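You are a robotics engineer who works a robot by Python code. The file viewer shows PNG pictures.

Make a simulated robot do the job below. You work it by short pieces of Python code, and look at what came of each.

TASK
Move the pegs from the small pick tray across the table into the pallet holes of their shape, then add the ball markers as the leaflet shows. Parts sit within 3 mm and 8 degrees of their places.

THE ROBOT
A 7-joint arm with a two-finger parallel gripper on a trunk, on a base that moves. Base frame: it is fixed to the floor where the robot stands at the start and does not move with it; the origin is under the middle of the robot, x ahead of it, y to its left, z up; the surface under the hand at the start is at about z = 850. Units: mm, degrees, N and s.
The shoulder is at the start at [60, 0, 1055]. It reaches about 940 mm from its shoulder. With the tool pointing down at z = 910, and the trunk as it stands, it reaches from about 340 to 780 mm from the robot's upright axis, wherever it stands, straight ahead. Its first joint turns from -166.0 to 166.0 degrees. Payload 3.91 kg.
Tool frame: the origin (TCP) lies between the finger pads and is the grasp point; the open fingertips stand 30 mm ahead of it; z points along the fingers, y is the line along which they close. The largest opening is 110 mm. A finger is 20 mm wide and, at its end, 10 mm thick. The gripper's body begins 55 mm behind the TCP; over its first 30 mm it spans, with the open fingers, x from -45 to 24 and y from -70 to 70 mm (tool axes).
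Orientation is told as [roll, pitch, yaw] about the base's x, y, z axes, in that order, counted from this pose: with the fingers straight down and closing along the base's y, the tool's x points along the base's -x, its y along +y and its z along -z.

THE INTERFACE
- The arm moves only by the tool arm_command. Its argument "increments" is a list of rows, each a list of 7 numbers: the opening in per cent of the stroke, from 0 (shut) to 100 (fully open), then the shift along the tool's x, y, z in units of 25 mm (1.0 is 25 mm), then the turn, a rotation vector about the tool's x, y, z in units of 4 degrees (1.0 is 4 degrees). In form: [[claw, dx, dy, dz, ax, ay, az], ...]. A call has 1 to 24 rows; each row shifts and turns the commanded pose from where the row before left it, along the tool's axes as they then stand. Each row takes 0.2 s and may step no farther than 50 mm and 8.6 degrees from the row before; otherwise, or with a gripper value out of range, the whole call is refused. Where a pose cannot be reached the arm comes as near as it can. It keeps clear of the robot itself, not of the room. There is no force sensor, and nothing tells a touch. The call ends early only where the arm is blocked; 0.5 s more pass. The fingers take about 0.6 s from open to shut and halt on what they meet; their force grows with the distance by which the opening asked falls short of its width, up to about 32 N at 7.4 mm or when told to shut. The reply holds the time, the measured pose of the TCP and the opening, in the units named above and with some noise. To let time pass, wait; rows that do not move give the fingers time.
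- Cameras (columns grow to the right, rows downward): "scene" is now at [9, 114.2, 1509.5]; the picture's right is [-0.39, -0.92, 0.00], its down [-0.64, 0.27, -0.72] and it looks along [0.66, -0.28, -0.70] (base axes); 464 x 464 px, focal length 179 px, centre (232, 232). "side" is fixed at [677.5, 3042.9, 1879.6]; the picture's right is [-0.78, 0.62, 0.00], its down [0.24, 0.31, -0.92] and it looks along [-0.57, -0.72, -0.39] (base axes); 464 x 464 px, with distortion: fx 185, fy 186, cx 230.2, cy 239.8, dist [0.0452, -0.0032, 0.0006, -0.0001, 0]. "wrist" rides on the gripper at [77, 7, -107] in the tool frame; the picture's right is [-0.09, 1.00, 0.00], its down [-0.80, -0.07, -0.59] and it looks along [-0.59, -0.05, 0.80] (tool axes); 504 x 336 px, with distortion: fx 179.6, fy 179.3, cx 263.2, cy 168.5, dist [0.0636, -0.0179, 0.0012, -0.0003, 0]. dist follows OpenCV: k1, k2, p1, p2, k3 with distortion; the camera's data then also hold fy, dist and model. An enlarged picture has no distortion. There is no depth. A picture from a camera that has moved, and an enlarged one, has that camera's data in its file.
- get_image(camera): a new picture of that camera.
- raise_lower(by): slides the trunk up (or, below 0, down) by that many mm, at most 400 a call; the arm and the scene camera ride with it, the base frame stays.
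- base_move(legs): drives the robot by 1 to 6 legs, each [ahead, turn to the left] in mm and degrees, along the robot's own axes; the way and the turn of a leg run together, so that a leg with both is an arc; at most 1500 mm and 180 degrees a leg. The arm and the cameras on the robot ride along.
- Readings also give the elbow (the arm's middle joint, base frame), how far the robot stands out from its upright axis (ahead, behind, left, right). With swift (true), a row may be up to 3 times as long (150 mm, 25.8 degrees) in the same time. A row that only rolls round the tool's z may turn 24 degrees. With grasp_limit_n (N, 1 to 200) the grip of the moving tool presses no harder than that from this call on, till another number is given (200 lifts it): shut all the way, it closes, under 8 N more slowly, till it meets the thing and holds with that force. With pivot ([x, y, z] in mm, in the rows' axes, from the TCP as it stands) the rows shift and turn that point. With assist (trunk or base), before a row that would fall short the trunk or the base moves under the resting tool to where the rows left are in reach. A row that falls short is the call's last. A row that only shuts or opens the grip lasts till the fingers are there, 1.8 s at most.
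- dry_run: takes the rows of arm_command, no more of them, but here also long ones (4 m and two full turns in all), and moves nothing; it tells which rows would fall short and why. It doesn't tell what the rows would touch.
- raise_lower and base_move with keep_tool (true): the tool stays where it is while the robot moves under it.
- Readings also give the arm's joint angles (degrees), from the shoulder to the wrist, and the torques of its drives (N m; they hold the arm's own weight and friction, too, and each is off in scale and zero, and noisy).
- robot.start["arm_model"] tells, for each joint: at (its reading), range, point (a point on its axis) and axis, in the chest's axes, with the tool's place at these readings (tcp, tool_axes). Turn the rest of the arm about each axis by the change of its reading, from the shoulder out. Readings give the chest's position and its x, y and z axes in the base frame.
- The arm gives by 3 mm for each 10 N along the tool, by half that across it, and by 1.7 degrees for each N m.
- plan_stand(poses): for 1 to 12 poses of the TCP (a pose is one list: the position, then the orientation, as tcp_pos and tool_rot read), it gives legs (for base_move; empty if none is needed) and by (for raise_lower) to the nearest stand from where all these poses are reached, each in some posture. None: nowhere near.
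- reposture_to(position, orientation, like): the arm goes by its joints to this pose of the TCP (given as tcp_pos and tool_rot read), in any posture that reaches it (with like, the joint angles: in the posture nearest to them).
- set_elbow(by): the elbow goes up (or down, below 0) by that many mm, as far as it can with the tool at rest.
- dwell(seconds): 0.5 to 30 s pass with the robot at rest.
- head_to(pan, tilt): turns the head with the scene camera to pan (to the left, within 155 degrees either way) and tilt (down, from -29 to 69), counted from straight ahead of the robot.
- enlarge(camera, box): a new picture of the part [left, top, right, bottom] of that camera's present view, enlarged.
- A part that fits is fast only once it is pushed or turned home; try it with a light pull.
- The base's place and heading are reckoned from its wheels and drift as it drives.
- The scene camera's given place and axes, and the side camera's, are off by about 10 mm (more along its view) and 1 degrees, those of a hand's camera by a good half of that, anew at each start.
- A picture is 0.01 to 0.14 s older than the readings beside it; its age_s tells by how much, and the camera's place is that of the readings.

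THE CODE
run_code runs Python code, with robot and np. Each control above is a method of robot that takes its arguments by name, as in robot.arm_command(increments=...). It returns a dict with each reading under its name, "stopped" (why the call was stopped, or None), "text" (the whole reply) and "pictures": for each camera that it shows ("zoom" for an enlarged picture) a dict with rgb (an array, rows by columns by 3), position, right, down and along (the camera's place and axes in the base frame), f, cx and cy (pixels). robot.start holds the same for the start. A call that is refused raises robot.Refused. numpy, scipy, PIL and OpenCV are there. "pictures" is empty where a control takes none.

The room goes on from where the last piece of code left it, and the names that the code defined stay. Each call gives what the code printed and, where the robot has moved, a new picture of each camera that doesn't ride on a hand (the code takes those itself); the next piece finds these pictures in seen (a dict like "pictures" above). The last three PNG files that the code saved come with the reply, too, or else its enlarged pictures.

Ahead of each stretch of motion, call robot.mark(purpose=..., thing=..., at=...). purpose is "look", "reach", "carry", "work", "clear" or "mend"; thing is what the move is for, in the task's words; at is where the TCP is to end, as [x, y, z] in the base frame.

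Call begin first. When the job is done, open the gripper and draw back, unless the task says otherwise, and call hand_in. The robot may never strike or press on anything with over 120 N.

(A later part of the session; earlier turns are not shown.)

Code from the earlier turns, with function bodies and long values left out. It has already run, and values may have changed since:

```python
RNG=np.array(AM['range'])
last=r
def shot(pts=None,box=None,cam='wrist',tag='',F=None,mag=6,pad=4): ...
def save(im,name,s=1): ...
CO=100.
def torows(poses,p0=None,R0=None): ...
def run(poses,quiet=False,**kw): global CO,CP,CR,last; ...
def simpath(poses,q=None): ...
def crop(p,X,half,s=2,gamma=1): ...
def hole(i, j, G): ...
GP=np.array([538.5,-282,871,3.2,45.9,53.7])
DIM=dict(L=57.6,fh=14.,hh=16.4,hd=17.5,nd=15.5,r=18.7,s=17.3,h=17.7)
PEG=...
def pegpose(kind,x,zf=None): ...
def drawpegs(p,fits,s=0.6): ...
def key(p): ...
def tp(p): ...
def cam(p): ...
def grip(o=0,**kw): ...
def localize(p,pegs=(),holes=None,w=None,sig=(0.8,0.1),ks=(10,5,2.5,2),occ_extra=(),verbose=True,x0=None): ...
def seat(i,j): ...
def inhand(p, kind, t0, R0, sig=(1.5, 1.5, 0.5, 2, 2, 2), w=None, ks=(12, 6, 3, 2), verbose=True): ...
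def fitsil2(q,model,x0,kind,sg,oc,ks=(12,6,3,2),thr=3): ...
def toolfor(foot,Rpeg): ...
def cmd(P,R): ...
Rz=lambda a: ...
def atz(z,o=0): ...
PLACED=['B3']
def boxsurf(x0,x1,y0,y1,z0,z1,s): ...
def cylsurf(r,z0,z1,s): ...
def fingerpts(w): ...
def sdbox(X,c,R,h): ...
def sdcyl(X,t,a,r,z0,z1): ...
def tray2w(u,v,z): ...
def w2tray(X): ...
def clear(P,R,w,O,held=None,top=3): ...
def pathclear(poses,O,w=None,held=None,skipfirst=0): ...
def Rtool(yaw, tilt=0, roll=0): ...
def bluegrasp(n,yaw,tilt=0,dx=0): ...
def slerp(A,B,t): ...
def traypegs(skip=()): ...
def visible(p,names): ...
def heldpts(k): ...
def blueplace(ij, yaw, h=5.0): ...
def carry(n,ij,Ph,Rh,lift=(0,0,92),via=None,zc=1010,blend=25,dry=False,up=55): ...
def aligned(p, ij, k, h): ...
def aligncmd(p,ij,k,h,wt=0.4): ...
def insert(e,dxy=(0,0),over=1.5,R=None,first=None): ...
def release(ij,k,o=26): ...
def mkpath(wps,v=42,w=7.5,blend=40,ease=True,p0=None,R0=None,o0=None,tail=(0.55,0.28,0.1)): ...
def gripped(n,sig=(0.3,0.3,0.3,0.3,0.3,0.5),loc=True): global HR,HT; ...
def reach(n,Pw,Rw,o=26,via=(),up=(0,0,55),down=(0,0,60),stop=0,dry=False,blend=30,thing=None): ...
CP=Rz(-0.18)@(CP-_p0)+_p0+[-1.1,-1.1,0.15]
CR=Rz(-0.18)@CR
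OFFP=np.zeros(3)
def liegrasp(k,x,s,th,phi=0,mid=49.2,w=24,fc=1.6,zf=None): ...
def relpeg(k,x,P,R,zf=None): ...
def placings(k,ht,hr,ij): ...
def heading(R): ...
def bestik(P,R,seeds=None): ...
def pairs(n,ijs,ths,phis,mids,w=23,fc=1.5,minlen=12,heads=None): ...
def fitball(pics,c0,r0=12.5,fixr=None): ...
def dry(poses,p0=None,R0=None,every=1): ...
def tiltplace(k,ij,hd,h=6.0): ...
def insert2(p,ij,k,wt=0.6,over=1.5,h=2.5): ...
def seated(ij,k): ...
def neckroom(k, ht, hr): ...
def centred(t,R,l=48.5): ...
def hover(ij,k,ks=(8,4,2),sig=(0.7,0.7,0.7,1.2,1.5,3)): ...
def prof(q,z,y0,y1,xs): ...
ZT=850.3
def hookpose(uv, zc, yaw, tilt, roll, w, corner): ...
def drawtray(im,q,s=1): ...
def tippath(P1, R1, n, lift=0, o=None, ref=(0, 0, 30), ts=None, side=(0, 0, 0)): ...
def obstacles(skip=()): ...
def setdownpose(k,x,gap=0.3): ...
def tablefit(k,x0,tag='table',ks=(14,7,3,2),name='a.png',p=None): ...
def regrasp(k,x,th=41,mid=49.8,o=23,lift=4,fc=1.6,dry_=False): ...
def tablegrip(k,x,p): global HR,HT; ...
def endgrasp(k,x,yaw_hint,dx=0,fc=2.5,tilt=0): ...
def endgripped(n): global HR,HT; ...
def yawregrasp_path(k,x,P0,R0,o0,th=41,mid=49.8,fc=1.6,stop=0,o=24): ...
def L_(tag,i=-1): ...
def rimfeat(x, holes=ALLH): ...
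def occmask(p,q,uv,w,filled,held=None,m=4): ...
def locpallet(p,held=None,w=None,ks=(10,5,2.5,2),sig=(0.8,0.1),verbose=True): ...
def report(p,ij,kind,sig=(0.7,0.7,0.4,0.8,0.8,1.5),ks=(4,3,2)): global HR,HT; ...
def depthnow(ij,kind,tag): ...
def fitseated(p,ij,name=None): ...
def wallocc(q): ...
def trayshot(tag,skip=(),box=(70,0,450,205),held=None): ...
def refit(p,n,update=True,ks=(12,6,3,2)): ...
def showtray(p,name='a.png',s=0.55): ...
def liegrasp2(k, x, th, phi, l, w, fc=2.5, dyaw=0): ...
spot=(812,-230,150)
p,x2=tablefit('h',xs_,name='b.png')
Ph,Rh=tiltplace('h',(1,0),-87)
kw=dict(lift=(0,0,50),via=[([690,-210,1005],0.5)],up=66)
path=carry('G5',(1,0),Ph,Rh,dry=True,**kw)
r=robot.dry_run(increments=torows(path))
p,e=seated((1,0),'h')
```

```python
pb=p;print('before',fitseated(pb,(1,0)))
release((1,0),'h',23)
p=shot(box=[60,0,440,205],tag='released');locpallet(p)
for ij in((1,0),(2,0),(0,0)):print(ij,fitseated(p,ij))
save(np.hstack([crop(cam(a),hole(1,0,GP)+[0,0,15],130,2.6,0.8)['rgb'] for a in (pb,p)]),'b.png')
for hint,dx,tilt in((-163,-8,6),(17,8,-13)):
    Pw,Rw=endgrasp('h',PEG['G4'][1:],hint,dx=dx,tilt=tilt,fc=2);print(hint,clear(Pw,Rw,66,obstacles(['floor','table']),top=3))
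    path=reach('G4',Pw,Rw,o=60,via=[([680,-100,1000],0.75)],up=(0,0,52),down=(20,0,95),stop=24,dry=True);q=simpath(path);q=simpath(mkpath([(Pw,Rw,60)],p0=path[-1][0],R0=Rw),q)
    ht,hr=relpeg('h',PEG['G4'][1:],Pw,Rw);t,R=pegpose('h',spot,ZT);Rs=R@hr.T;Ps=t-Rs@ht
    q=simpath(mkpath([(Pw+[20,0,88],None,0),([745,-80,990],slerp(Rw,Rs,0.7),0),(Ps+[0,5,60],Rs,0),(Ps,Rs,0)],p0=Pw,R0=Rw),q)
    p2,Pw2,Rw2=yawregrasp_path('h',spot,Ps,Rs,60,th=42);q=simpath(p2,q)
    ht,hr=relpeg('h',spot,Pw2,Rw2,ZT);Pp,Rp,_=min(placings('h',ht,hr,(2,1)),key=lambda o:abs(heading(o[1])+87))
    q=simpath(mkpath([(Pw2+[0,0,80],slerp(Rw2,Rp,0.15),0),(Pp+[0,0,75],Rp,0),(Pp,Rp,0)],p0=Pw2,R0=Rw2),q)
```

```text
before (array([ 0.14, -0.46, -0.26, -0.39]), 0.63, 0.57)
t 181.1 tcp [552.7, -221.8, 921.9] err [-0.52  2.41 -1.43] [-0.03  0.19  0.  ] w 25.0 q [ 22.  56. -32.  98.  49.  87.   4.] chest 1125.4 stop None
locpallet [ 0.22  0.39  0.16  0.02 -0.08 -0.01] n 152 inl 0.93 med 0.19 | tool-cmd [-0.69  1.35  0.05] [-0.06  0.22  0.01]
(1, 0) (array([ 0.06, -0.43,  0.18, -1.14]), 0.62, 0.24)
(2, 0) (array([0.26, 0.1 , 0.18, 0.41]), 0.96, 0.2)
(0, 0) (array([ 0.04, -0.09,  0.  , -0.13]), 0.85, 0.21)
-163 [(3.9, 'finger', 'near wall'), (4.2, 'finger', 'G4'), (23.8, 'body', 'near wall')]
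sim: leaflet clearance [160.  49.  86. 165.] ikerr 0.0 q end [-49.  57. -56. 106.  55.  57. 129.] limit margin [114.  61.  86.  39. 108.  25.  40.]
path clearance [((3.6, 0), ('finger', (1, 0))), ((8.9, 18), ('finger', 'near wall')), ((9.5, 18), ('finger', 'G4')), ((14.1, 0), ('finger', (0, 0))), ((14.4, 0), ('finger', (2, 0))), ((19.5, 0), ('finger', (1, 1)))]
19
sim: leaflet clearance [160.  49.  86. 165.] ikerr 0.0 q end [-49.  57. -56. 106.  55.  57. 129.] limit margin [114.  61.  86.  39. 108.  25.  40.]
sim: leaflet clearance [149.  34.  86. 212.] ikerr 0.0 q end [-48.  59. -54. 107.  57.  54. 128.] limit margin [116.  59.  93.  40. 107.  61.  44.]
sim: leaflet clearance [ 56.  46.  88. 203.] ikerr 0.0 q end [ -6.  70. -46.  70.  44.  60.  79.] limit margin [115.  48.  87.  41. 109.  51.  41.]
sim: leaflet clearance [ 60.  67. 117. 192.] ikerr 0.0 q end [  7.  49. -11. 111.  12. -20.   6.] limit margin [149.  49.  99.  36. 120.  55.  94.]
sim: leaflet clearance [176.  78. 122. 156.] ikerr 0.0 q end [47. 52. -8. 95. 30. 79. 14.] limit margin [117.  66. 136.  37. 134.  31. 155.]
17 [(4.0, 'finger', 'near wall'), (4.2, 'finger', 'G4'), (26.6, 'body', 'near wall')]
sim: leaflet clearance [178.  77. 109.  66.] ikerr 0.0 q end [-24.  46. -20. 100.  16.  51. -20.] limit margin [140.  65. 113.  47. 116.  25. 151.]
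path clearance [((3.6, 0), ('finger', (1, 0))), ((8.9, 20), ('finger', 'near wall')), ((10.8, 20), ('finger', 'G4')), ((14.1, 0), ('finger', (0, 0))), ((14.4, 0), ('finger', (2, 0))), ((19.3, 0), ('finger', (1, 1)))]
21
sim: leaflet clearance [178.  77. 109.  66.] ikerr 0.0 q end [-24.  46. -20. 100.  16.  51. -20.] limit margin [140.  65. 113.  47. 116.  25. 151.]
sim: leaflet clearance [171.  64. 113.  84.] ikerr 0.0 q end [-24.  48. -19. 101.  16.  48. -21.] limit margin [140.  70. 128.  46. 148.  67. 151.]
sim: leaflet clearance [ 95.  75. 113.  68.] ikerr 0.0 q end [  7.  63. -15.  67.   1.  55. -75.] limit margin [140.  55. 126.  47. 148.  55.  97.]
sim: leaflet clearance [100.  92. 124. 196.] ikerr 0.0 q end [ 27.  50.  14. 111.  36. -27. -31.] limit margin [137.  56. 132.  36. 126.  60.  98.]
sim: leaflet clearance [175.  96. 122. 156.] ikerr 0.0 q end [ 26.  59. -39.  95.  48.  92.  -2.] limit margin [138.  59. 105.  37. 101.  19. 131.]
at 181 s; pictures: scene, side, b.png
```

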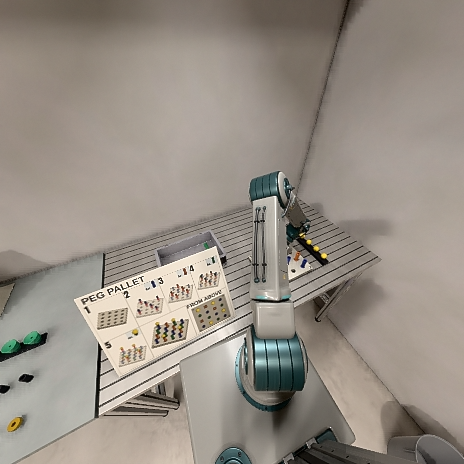

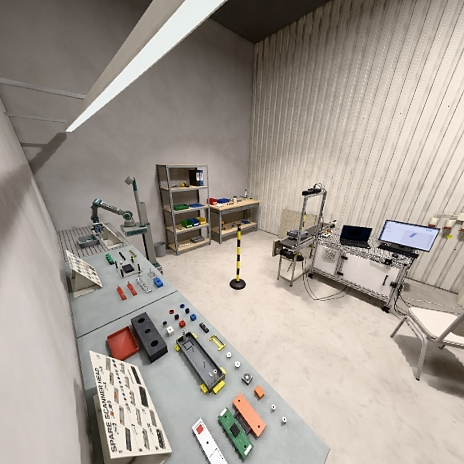

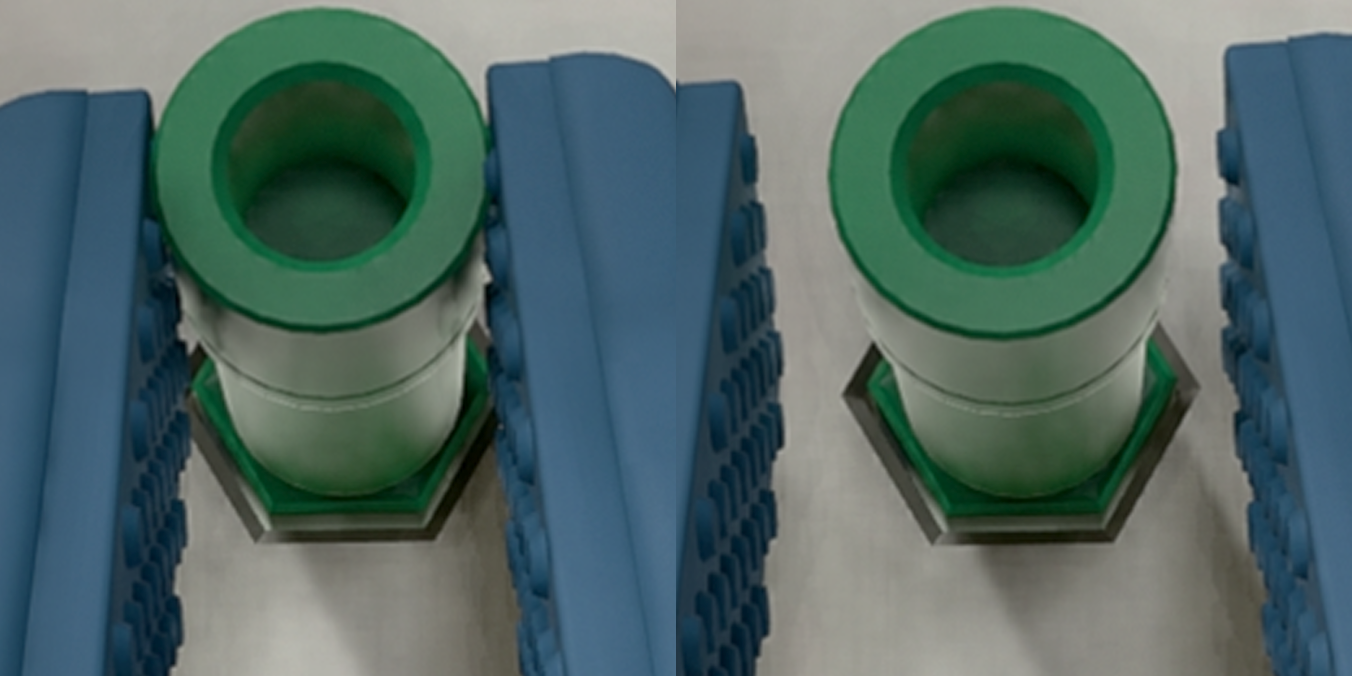

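```python
Pw,Rw=endgrasp('h',PEG['G4'][1:],17,dx=8,tilt=-11,fc=1.8)
kw=dict(o=60,via=[([680,-100,1000],0.75)],up=(0,0,52),down=(20,0,95),stop=24)
path=reach('G4',Pw,Rw,dry=True,**kw)
# keep the fingers narrow until they are above the standing pegs
path=[(P,R,CO if k<3 else o) for k,(P,R,o) in enumerate(path)];pathclear(path,obstacles())
r=robot.dry_run(increments=torows(path));assert 'every row' in r['text']
robot.mark(purpose='reach',thing='green peg',at=list(map(float,Pw)));run(path)
T=trayshot('hover G4');refit(T,'G4',update=False);showtray(T)
```

```text
sim: leaflet clearance [178.  74. 106.  61.] ikerr 0.0 q end [-24.  45. -20. 102.  16.  48. -21.] limit margin [139.  65. 113.  45. 116.  25. 150.]
path clearance [((3.6, 0), ('finger', (1, 0))), ((8.9, 20), ('finger', 'near wall')), ((10.3, 20), ('finger', 'G4')), ((14.1, 0), ('finger', (0, 0))), ((14.4, 0), ('finger', (2, 0))), ((19.3, 0), ('finger', (1, 1)))]
21
path clearance [((3.6, 0), ('finger', (1, 0))), ((8.9, 20), ('finger', 'near wall')), ((10.3, 20), ('finger', 'G4')), ((14.1, 0), ('finger', (0, 0))), ((14.4, 0), ('finger', (2, 0))), ((19.3, 0), ('finger', (1, 1)))]
t 185.5 tcp [666.4, 74.7, 914.9] err [0.56 1.18 0.44] [ 0.47  0.14 -0.06] w 65.7 q [-24.  45. -20. 101.  17.  48. -22.] chest 1125.4 stop None
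localize [-0.86 -0.55  1.09 -0.05  0.01 -0.04] n 229 inl 0.85 med 0.37 | tool-cmd [0.79 0.14 1.12] [ 0.3   0.1  -0.02]
refit G4 [0.05 0.01 0.1 ] 0.97 0.27
at 186 s; pictures: scene, side, a.png
```

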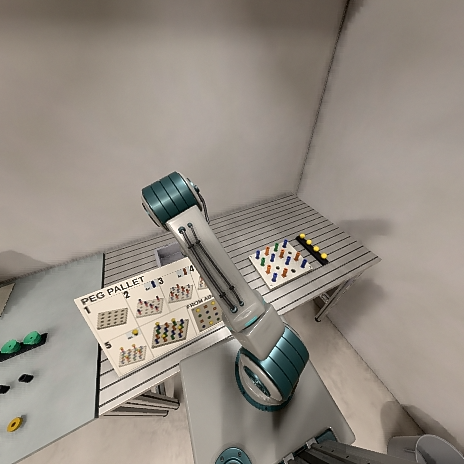

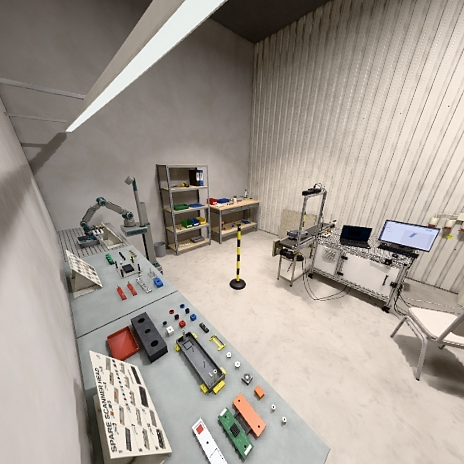

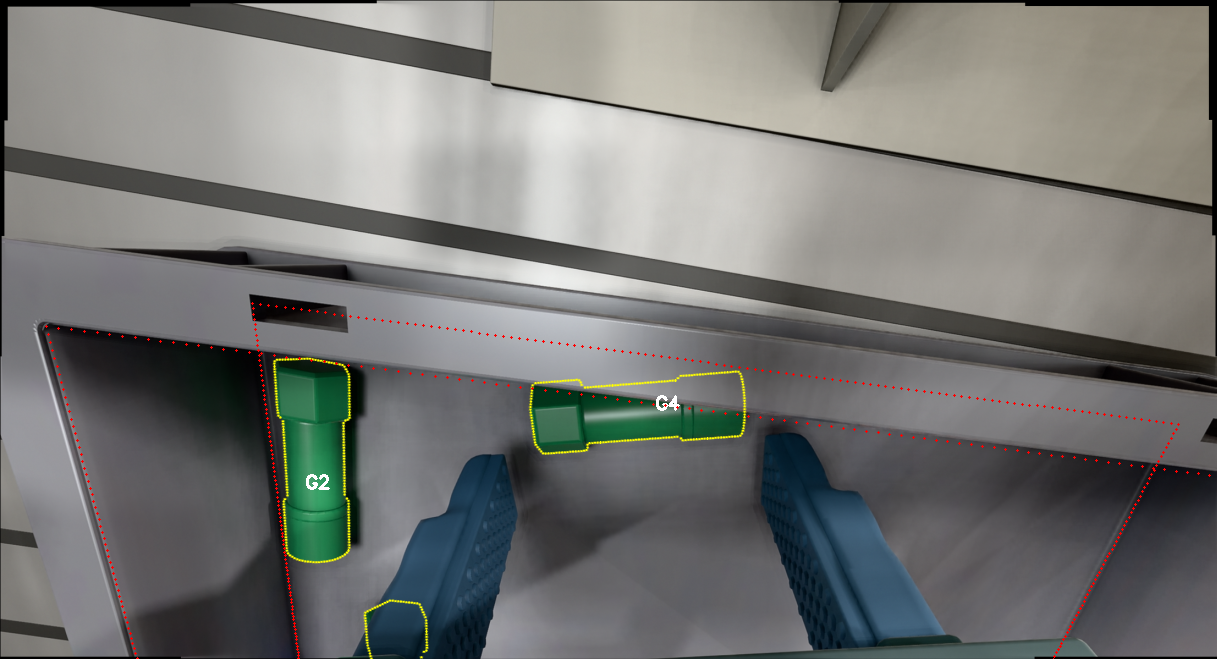

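```python
Pt,Rt=tp(T);d=Pt-CP;Pw,Rw=endgrasp('h',PEG['G4'][1:],17,dx=7.2,tilt=-11,fc=1.6);Pc=Pw-0.7*d
run([(Pc+np.array([0.12,0.02,1])*s,Rw,CO) for s in (16,7,2,0)])
assert last['tcp_pos'][2]-CP[2]<3
grip(0);assert 56<last['gripper_width']<58.5
t,R=pegpose('h',PEG['G4'][1:]);Pt=CP+0.7*d;HT,HR=CR.T@(t-Pt),CR.T@R;HT[1]=-0.1-HR[1,2]*DIM['L']/2
Ps,Rs=setdownpose('h',spot,0.8)
path=mkpath([(CP+[3,0,22],None,0),(CP+[20,0,88],None,0),([745,-60,990],slerp(CR,Rs,0.7),0),(Ps+[0,5,60],Rs,0),(Ps,Rs,0)],blend=25,w=8.3);simpath(path);pathclear(path[:-1],obstacles(['G4']),w=57,held=heldpts('h'))
robot.mark(purpose='carry',thing='green peg',at=list(map(float,Ps)));run(path)
assert last['gripper_width']>56
robot.mark(purpose='clear',thing='green peg',at=list(map(float,Ps)));grip(60)
PLACED.append('G4')
p,xs_=tablefit('h',spot,ks=(20,10,5,2))
```

```text
t 186.6 tcp [660.1, 72.7, 889.1] err [ 0.5  -0.49 -1.05] [ 0.47  0.14 -0.06] w 65.7 q [-24.  47. -19. 102.  18.  45. -22.] chest 1125.4 stop None
t 187.6 tcp [660.2, 73.0, 888.9] err [ 0.6  -0.19 -1.25] [ 0.19  0.06 -0.1 ] w 57.0 q [-24.  47. -19. 102.  18.  45. -22.] chest 1125.4 stop None
sim: leaflet clearance [ 99.  70. 103.  61.] ikerr 0.0 q end [  7.  62. -15.  68.   3.  54. -77.] limit margin [139.  56. 125.  45. 147.  57.  95.]
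path clearance [((1.0, 0), ('peg', 'near wall')), ((4.8, 12), ('peg', 'table')), ((5.0, 0), ('finger', 'near wall')), ((5.0, 12), ('finger', 'table')), ((9.1, 0), ('peg', 'floor')), ((9.3, 0), ('finger', 'floor'))]
t 190.9 tcp [794.6, -204.2, 883.8] err [1.2  0.29 1.12] [ 0.12 -0.19 -0.08] w 57.0 q [  7.  62. -15.  68.   3.  54. -77.] chest 1125.7 stop None
t 191.4 tcp [794.8, -204.3, 883.3] err [1.4  0.19 0.62] [ 0.17 -0.1  -0.1 ] w 65.9 q [  7.  62. -15.  68.   3.  54. -77.] chest 1125.7 stop None
table fit [ 0.25 -0.11 -0.32] 0.73 0.52 tool-cmd [0.29 0.39 0.54]
at 191 s; pictures: scene, side, a.png
```

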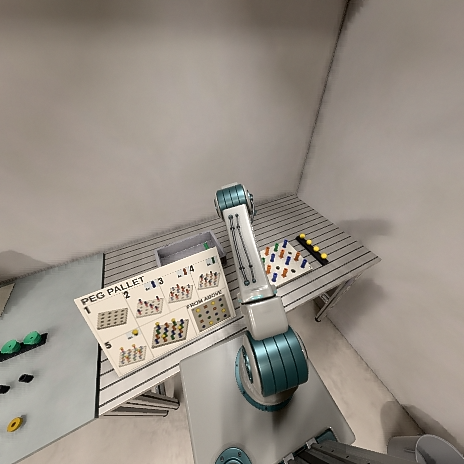

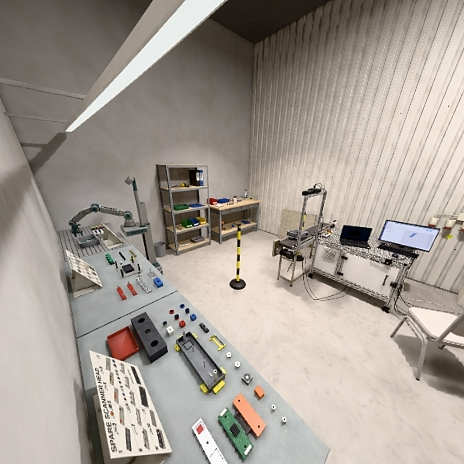

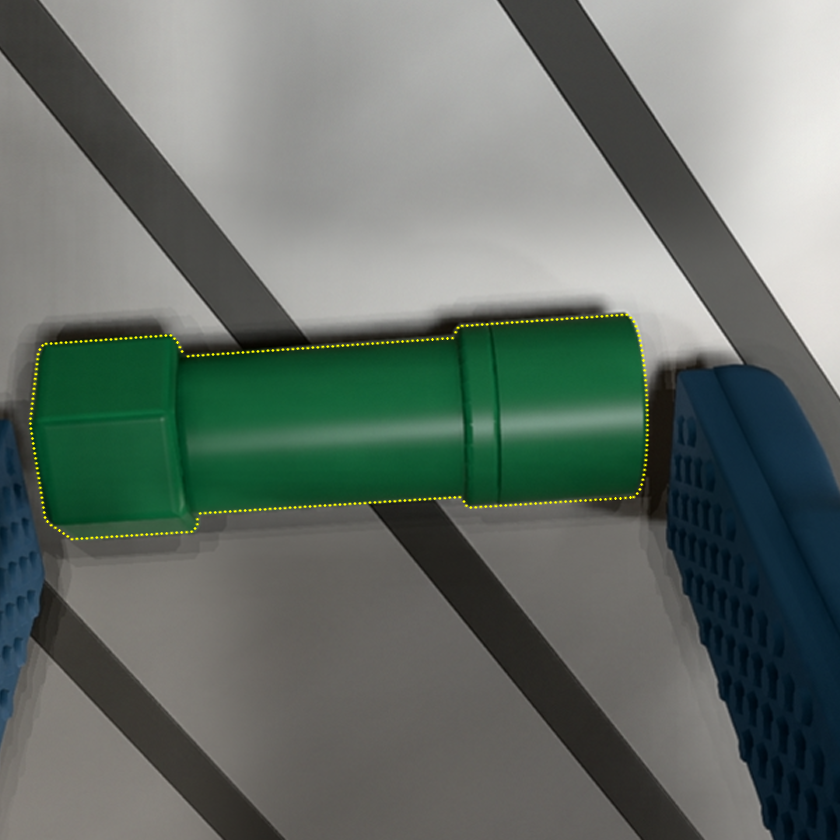

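```python
import inspect
p2,Pw,Rw=yawregrasp_path('h',xs_,CP,CR,CO,th=42,fc=1.4)
simpath(p2);pathclear(p2,obstacles());print(len(p2),Pw,CP,CO)
```

```text
sim: leaflet clearance [104.  93. 123. 196.] ikerr 0.0 q end [ 28.  50.  15. 111.  37. -28. -33.] limit margin [136.  57. 132.  36. 124.  61.  96.]
path clearance [((1.4, 15), ('finger', 'table')), ((30.8, 15), ('body', 'pallet')), ((33.9, 11), ('body', (0, 0))), ((37.0, 15), ('body', 'right wall')), ((37.0, 15), ('body', 'near wall')), ((38.8, 15), ('body', 'table'))]
16 [ 757.67 -198.19  880.69] [ 793.4  -204.49  882.68] 60
at 191 s; pictures: none, as the robot has not moved
```

```python
dry(p2,every=2)
robot.mark(purpose='reach',thing='green peg',at=list(map(float,Pw)))
run(p2)
p,x2=tablefit('h',xs_,name='b.png')
Pt,Rt=tp(p);t,R=pegpose('h',x2,ZT);print('peg in tool',Rt.T@(t-Pt),Rt.T@R[:,2],Rt.T@(t+R[:,2]*49-Pt))
```

```text
dry: every row is in reach
t 194.9 tcp [757.2, -197.5, 879.9] err [-0.47  0.69 -0.79] [ 0.22  0.22 -0.21] w 26.7 q [ 28.  50.  15. 111.  38. -28. -32.] chest 1125.6 stop None
table fit [-0.81  1.77  0.16] 0.48 0.96 tool-cmd [ 0.1   0.63 -0.4 ]
peg in tool [-32.03   0.71  56.97] [ 0.74 -0.01 -0.67] [ 4.47  0.39 24.27]
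at 195 s; pictures: scene, side, b.png
```

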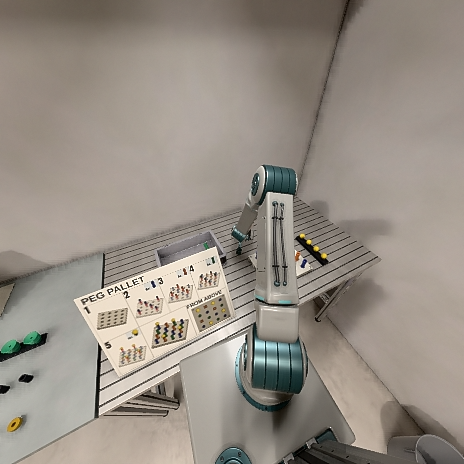

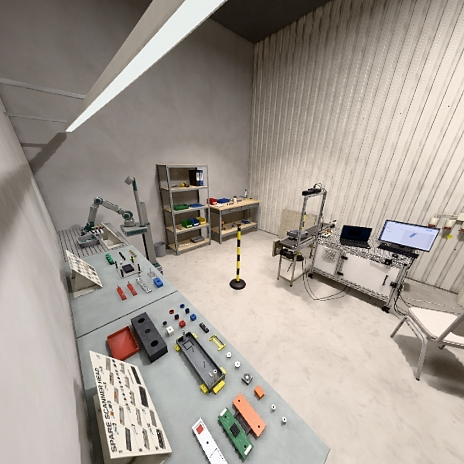

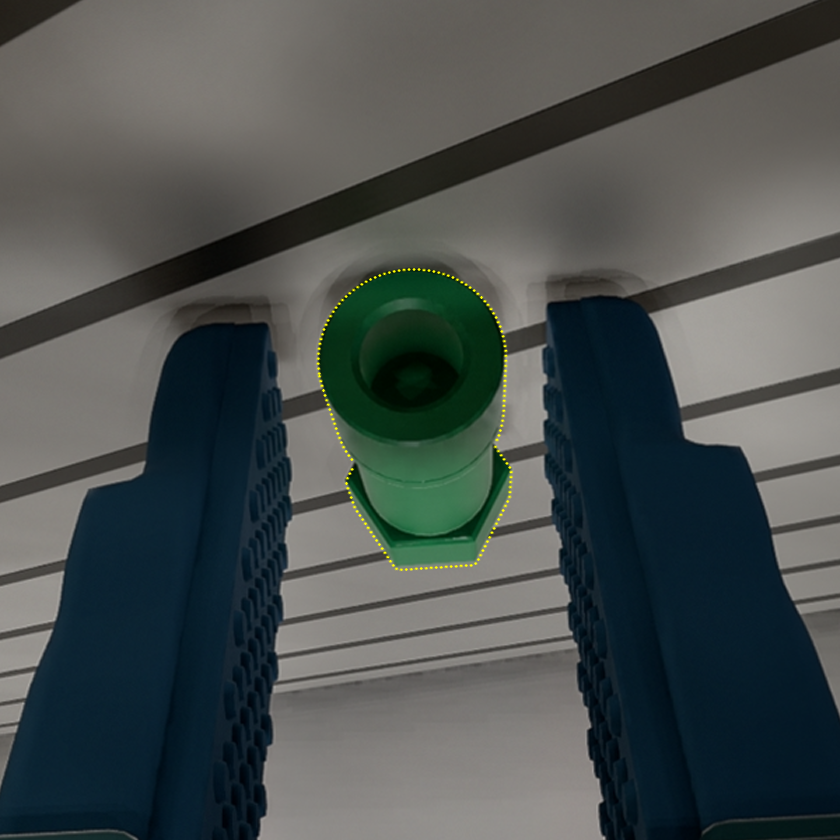

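```python
tablegrip('h',x2,p)
Ph,Rh=tiltplace('h',(2,1),-87)
PLACED.remove('G4')
path=carry('G4',(2,1),Ph,Rh,lift=(0,0,50),via=[([690,-210,1005],0.5)],up=66,dry=True)
dry(path,every=2)
```

```text
t 195.5 tcp [757.3, -197.4, 879.8] err [-0.37  0.79 -0.89] [ 0.18  0.01 -0.14] w 17.0 q [ 28.  50.  15. 111.  37. -28. -32.] chest 1125.6 stop None
inhand d [ 0.01  0.1  -0.5   0.78  0.52  0.32] 0.79 0.34 foot [-32.11   0.92  57.61] axis [ 73.86  -1.89 -67.39]
heading -86 seated clearance [(11.9, 'body', (2, 3)), (12.9, 'finger', (1, 1))]
sim: leaflet clearance [173.  93. 112. 149.] ikerr 0.0 q end [ 24.  58. -41.  96.  48.  94.  -1.] limit margin [137.  60. 102.  35.  96.  18. 129.]
path clearance [((8.7, 18), ('peg', 'pallet')), ((18.5, 18), ('finger', (3, 1))), ((18.8, 18), ('finger', (1, 1))), ((19.7, 12), ('peg', (0, 1))), ((20.9, 14), ('peg', (1, 1))), ((26.0, 18), ('finger', (2, 2)))]
20
dry: every row is in reach
at 196 s; pictures: scene, side, a.png
```

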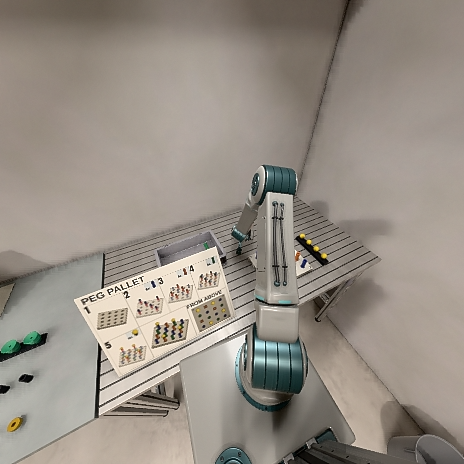

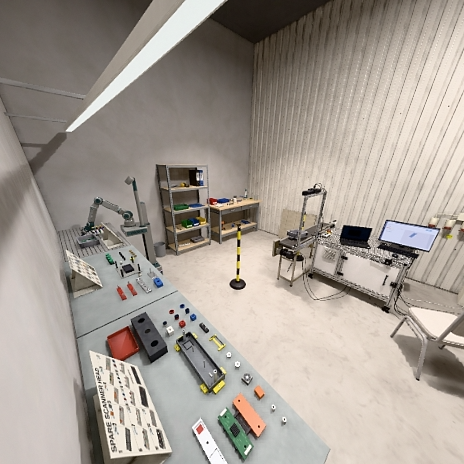

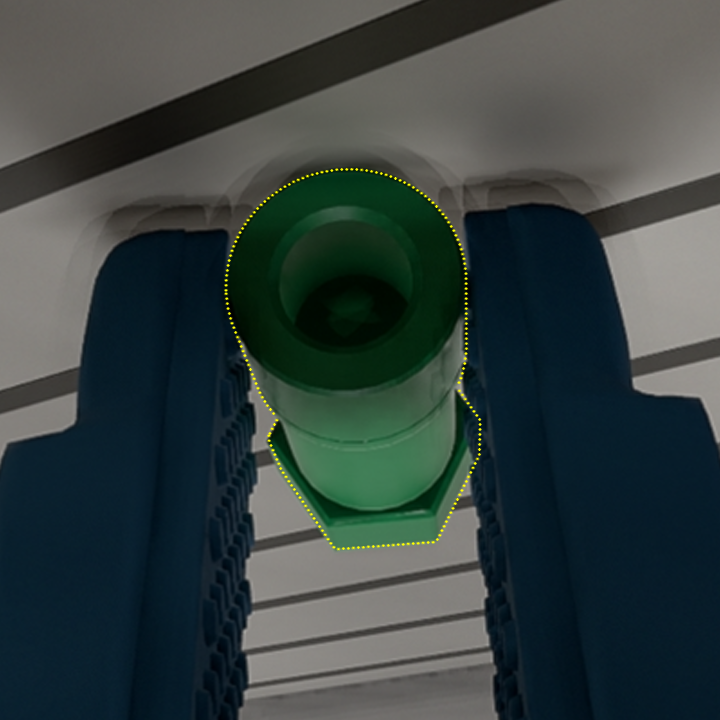

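```python
carry('G4',(2,1),Ph,Rh,lift=(0,0,50),via=[([690,-210,1005],0.5)],up=66)
p,e,Rp,yw=hover((2,1),'h',ks=(6,3,2),sig=(0.4,0.4,0.3,0.8,0.8,2))
```

```text
sim: leaflet clearance [173.  93. 112. 149.] ikerr 0.0 q end [ 24.  58. -41.  96.  48.  94.  -1.] limit margin [137.  60. 102.  35.  96.  18. 129.]
path clearance [((8.7, 18), ('peg', 'pallet')), ((18.5, 18), ('finger', (3, 1))), ((18.8, 18), ('finger', (1, 1))), ((19.7, 12), ('peg', (0, 1))), ((20.9, 14), ('peg', (1, 1))), ((26.0, 18), ('finger', (2, 2)))]
20
t 199.9 tcp [510.3, -281.8, 936.1] err [ 0.32 -1.14 -3.4 ] [ 0.1  -0.27 -0.26] w 17.0 q [ 25.  58. -40.  96.  48.  93.  -0.] chest 1125.8 stop None
locpallet [-0.36  0.32  0.14  0.15 -0.03 -0.  ] n 255 inl 0.97 med 0.23 | tool-cmd [ 0.39 -0.25 -2.24] [ 0.23 -0.32 -0.29]
inhand d [-0.11  0.09  0.02  0.34  0.02  0.36] 0.7 0.22 foot [-32.     1.3   57.69] axis [ 73.82  -2.48 -67.41]
foot - hole [1.21 0.16 3.86] lean deg [-0.66 -0.27] yaw 0.07
at 200 s; pictures: scene, side, b.png
```

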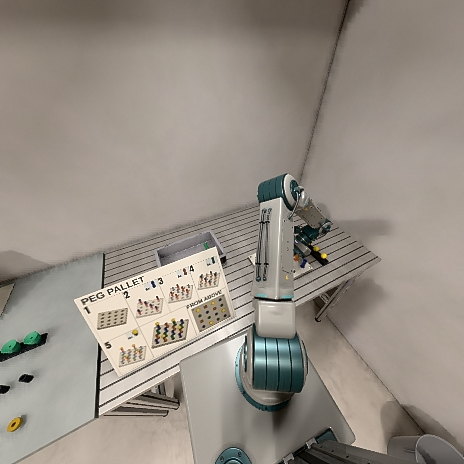

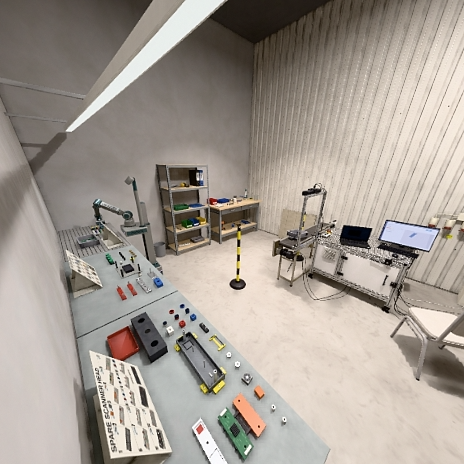

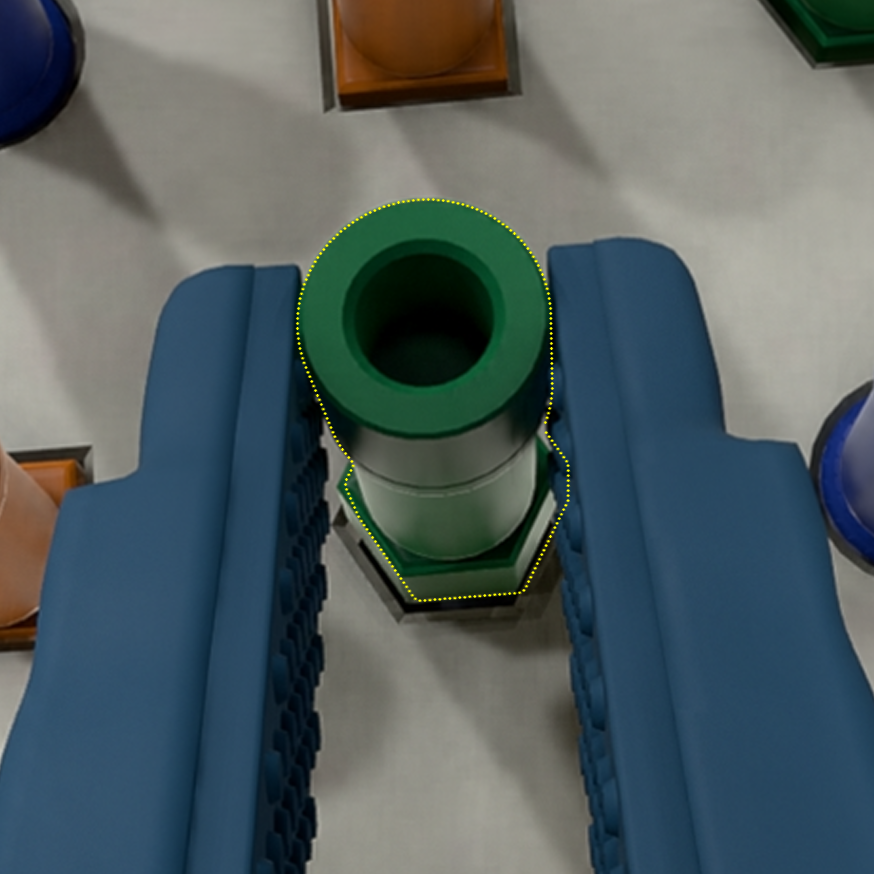

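```python
print(OFFP,CP,aligncmd(p,(2,1),'h',2.5,0.6)[0])
insert2(p,(2,1),'h',over=1.2)
p,e=seated((2,1),'h')
print(fitseated(p,(2,1)))
```

```text
[0. 0. 0.] [ 509.98 -280.66  939.5 ] [ 509.62 -280.62  937.33]
t 201.1 tcp [509.3, -280.6, 923.8] err [-0.32  0.02  0.87] [ 0.25 -0.33 -0.13] w 17.0 q [ 26.  59. -39.  95.  48.  92.  -0.] chest 1125.9 stop None
locpallet [ 0.82  0.02 -0.8   0.14  0.04 -0.03] n 236 inl 0.96 med 0.21 | tool-cmd [ 1.02 -0.31  1.12] [ 0.36 -0.34 -0.21]
in foot - hole (if not slipped) [ 0.78 -0.02 -9.39] [0.52, -17.77, -3.91, -3.68, -0.24, 0.3, 0.02]
(array([ 1.05,  0.04,  0.78, -0.77]), 0.69, 0.32)
at 201 s; pictures: scene, side, b.png
```

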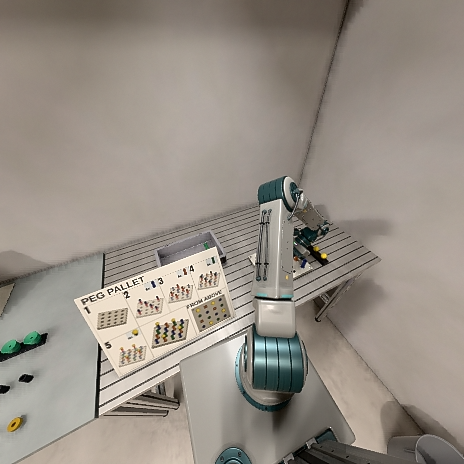

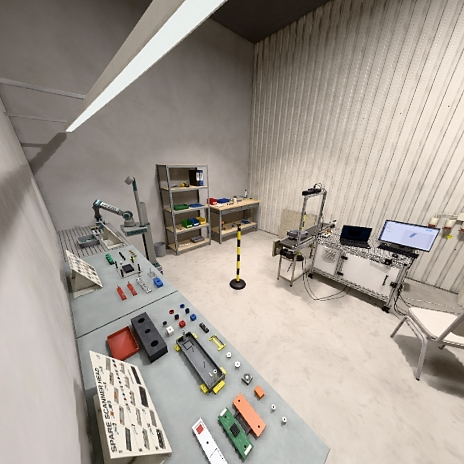

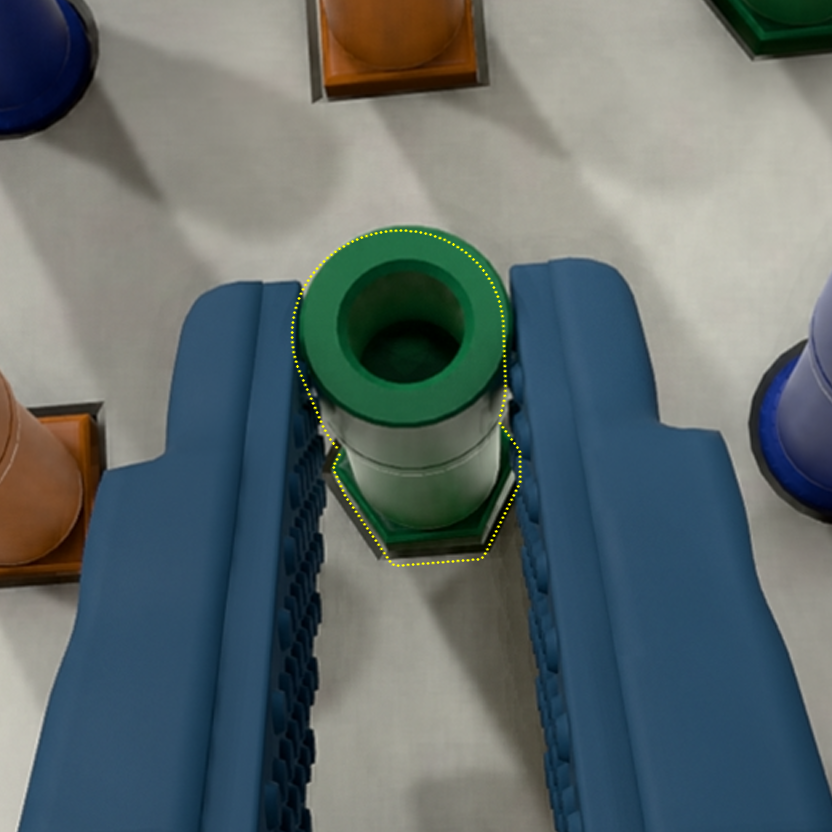

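```python
release((2,1),'h',23)
p=shot(box=[60,0,440,205],tag='released (2,1)');locpallet(p,None);print(fitseated(p,(2,1),'b.png'))
print(PEG['G3'],PEG['G2'],traypegs(),w2tray(*PEG['G3'][1:3]) if True else '')
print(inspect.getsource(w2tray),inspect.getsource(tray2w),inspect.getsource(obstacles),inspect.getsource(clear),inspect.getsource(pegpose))
```

```text
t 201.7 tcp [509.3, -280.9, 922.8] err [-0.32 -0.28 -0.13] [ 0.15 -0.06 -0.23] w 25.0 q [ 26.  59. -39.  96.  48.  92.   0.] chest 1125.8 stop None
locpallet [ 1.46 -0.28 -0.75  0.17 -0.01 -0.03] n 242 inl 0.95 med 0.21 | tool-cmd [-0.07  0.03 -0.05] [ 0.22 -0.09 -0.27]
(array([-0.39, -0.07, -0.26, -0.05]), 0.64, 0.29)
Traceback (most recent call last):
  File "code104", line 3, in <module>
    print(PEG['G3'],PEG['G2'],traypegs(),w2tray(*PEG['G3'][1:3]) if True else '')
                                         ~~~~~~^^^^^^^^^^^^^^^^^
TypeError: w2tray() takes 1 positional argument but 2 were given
at 202 s; pictures: scene, side, b.png
```

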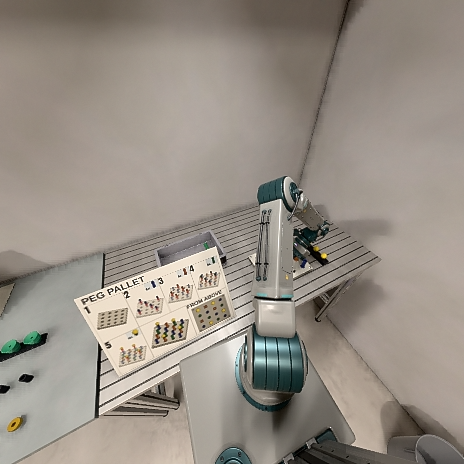

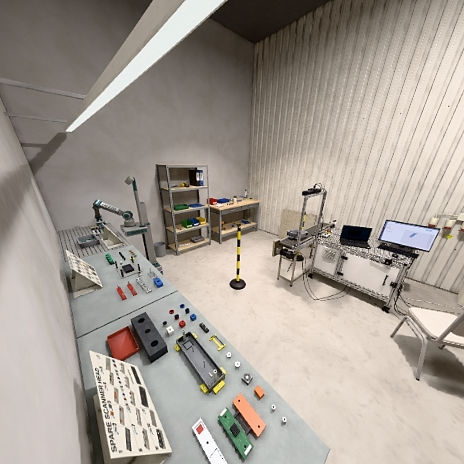

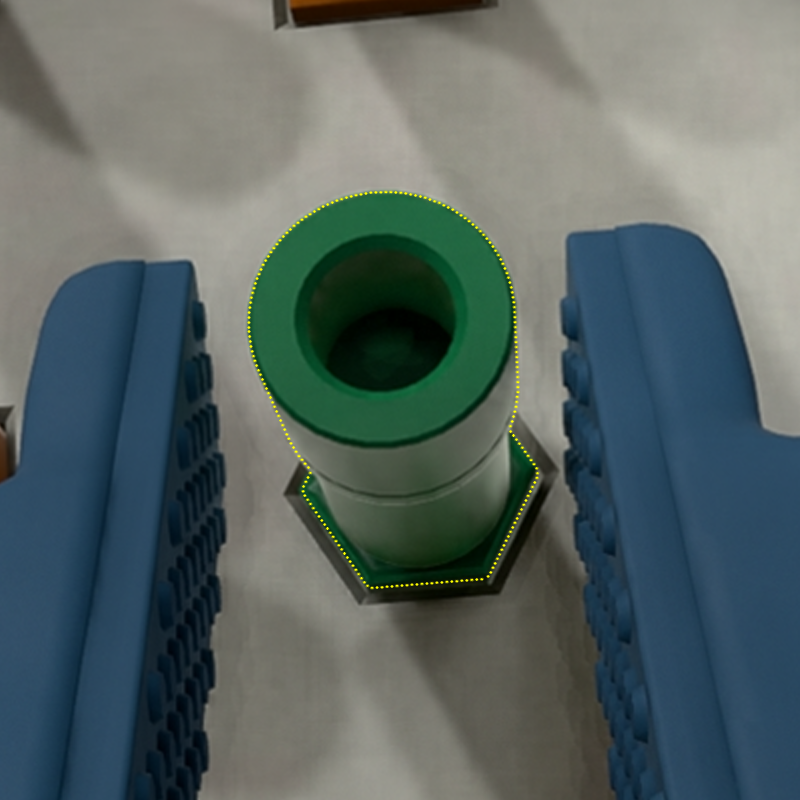

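```python
print(PEG['G3'],PEG['G2'],traypegs())
for n in('G3','G2'):
    t,R=pegpose('h',PEG[n][1:]);print(n,w2tray(t),w2tray(t+R[:,2]*57.5))
print(RNG)
```

```text
['h', np.float64(732.4361220934334), np.float64(5.9616674338483575), np.float64(5.888653702522037)] ['h', np.float64(655.4939330926603), np.float64(-21.66909499501138), np.float64(2.0743971917069315)] ['G2', 'G3']
G3 [92.71 39.78  0.  ] [150.21  40.25   0.  ]
G2 [13.5  19.54  0.  ] [70.9  16.19  0.  ]
[[-164.  164.]
 [ -84.  118.]
 [-147.  147.]
 [   2.  147.]
 [-164.  164.]
 [-115.  115.]
 [-172.  172.]]
at 202 s; pictures: none, as the robot has not moved
```

```python
import time
t0=time.time()
pairs('G3',[(3,2),(1,3)],[20,22,24,26,28,30,33],[0],[26,28,30,32,34,36],w=22)
print(time.time()-t0)
for th in (20,22,24,26,28,30):
  for mid in (26,28,30):
    P,R,c=liegrasp('h',PEG['G3'][1:],1,th,0,mid,22,1.5);ht,hr=relpeg('h',PEG['G3'][1:],P,R)
    out=[]
    for Pp,Rp,_ in placings('h',ht,hr,(3,2)):
        if abs(heading(Rp)+147)<10 or abs(heading(Rp)+87)<10: out.append((heading(Rp),clear(Pp,Rp,24,obstacles([(3,2),'G3']),top=1)[0]))
    print(th,mid,c,neckroom('h',ht,hr),clear(P,R,22,obstacles(['G3','floor','table']),top=2),out)
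```

```text
G3 (3, 2) 2 (22, 0, 32, 21.4, (9.2, 'finger', 'far wall'), (9.1, 'finger', 'pallet'), -147) [ 74.  55.  -4. 113.  67.  76.  11.]
G3 (3, 2) 3 (22, 0, 26, 21.4, (10.2, 'body', 'far wall'), (3.1, 'finger', 'pallet'), -87) [ 63.  68.   3.  76.  22. 100.  16.]
9.8509042263031
20 26 (np.float64(4.3), np.float64(21.3)) (np.float64(1.6), np.float64(2.6)) [(11.7, 'body', 'right wall'), (11.8, 'body', 'far wall')] [(-147, (3.1, 'finger', 'pallet')), (-87, (2.2, 'body', 'rack'))]
20 28 (np.float64(4.3), np.float64(21.3)) (np.float64(3.6), np.float64(0.6)) [(11.7, 'body', 'far wall'), (11.7, 'body', 'right wall')] [(-147, (5.1, 'finger', 'pallet')), (-87, (2.9, 'body', 'rack'))]
20 30 (np.float64(4.3), np.float64(21.3)) (np.float64(5.6), np.float64(-1.4)) [(11.7, 'body', 'far wall'), (11.7, 'body', 'right wall')] [(-147, (7.1, 'finger', 'pallet')), (-87, (3.1, 'finger', (3, 3)))]
22 26 (np.float64(4.0), np.float64(21.4)) (np.float64(1.6), np.float64(2.4)) [(10.2, 'body', 'far wall'), (10.2, 'body', 'right wall')] [(-147, (3.1, 'finger', 'pallet')), (-87, (3.1, 'finger', 'pallet'))]
22 28 (np.float64(4.0), np.float64(21.4)) (np.float64(3.6), np.float64(0.4)) [(10.2, 'body', 'far wall'), (10.2, 'body', 'right wall')] [(-147, (5.1, 'finger', 'pallet')), (-87, (3.1, 'finger', (3, 3)))]
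22 30 (np.float64(4.0), np.float64(21.4)) (np.float64(5.6), np.float64(-1.6)) [(10.2, 'body', 'far wall'), (10.2, 'body', 'right wall')] [(-147, (7.1, 'finger', 'pallet')), (-87, (3.1, 'finger', (3, 3)))]
24 26 (np.float64(3.7), np.float64(20.0)) (np.float64(0.9), np.float64(3.0)) [(8.6, 'body', 'far wall'), (8.6, 'body', 'right wall')] [(-147, (2.4, 'finger', 'pallet')), (-87, (2.4, 'finger', 'pallet'))]
24 28 (np.float64(3.7), np.float64(20.0)) (np.float64(2.9), np.float64(1.0)) [(8.6, 'body', 'far wall'), (8.6, 'body', 'right wall')] [(-147, (4.4, 'finger', 'pallet')), (-87, (3.1, 'finger', (3, 3)))]
24 30 (np.float64(3.7), np.float64(20.0)) (np.float64(4.9), np.float64(-1.0)) [(8.6, 'body', 'far wall'), (8.6, 'body', 'right wall')] [(-147, (6.4, 'finger', 'pallet')), (-87, (3.1, 'finger', (3, 3)))]
26 26 (np.float64(3.4), np.float64(18.8)) (np.float64(0.3), np.float64(3.3)) [(6.9, 'body', 'far wall'), (6.9, 'body', 'right wall')] [(-147, (1.8, 'finger', 'pallet')), (-87, (1.8, 'finger', 'pallet'))]
26 28 (np.float64(3.4), np.float64(18.8)) (np.float64(2.3), np.float64(1.3)) [(6.9, 'body', 'far wall'), (6.9, 'body', 'right wall')] [(-147, (3.8, 'finger', 'pallet')), (-87, (3.1, 'finger', (3, 3)))]
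26 30 (np.float64(3.4), np.float64(18.8)) (np.float64(4.3), np.float64(-0.7)) [(6.9, 'body', 'far wall'), (6.9, 'body', 'right wall')] [(-147, (5.8, 'finger', 'pallet')), (-87, (3.1, 'finger', (3, 3)))]
28 26 (np.float64(3.1), np.float64(17.9)) (np.float64(-0.2), np.float64(3.7)) [(5.1, 'body', 'far wall'), (5.1, 'body', 'right wall')] [(-147, (1.3, 'finger', 'pallet')), (-87, (1.3, 'finger', 'pallet'))]
28 28 (np.float64(3.1), np.float64(17.9)) (np.float64(1.8), np.float64(1.7)) [(5.1, 'body', 'far wall'), (5.1, 'body', 'right wall')] [(-147, (3.3, 'finger', 'pallet')), (-87, (3.1, 'finger', (3, 3)))]
28 30 (np.float64(3.1), np.float64(17.9)) (np.float64(3.8), np.float64(-0.3)) [(5.1, 'body', 'far wall'), (5.1, 'body', 'right wall')] [(-147, (5.3, 'finger', 'pallet')), (-87, (3.1, 'finger', (3, 3)))]
30 26 (np.float64(2.8), np.float64(17.1)) (np.float64(-0.5), np.float64(3.8)) [(3.3, 'body', 'far wall'), (3.3, 'body', 'right wall')] [(-147, (1.0, 'finger', 'pallet')), (-87, (1.0, 'finger', 'pallet'))]
30 28 (np.float64(2.8), np.float64(17.1)) (np.float64(1.5), np.float64(1.8)) [(3.3, 'body', 'far wall'), (3.3, 'body', 'right wall')] [(-147, (3.0, 'finger', 'pallet')), (-87, (3.0, 'finger', 'pallet'))]
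30 30 (np.float64(2.8), np.float64(17.1)) (np.float64(3.5), np.float64(-0.2)) [(3.3, 'body', 'far wall'), (3.3, 'body', 'right wall')] [(-147, (5.0, 'finger', 'pallet')), (-87, (3.1, 'finger', (3, 3)))]
at 202 s; pictures: none, as the robot has not moved
```

```python
Pw,Rw,c=liegrasp('h',PEG['G3'][1:],1,24,0,28,22,1.5);print(Pw,c,CP)
dn=-Rw[:,2]*30+[0,0,40]
for via in ([([640,-170,1010],0.5)],[([680,-150,1010],0.4),([760,-40,1000],0.9)]):
    path=reach('G3',Pw,Rw,o=20,via=via,up=(0,0,55),down=(0,0,75),stop=25,dry=True)
    dry(path,every=2)
```

```text
[769.99   9.83 892.32] (np.float64(3.7), np.float64(20.0)) [ 509.62 -280.62  922.93]
sim: leaflet clearance [ 20.  30. 145. 198.] ikerr 0.0 q end [-28.  77. -63.  62.  52.  93. 148.] limit margin [134.  41.  82.  44. 111.  19.  24.]
path clearance [((3.0, 0), ('finger', (2, 1))), ((12.9, 19), ('finger', 'G3')), ((13.3, 16), ('finger', 'right wall')), ((13.6, 0), ('finger', (3, 1))), ((14.9, 0), ('finger', (1, 1))), ((19.7, 0), ('finger', (2, 2)))]
20
dry: every row is in reach
sim: leaflet clearance [ 22.  32. 163. 204.] ikerr 0.0 q end [-28.  77. -62.  62.  51.  93. 148.] limit margin [136.  41.  83.  48. 109.  20.  24.]
path clearance [((3.0, 0), ('finger', (2, 1))), ((12.9, 19), ('finger', 'G3')), ((13.6, 0), ('finger', (3, 1))), ((14.0, 18), ('finger', 'right wall')), ((14.9, 0), ('finger', (1, 1))), ((19.7, 0), ('finger', (2, 2)))]
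20
dry: every row is in reach
at 202 s; pictures: scene, side
```

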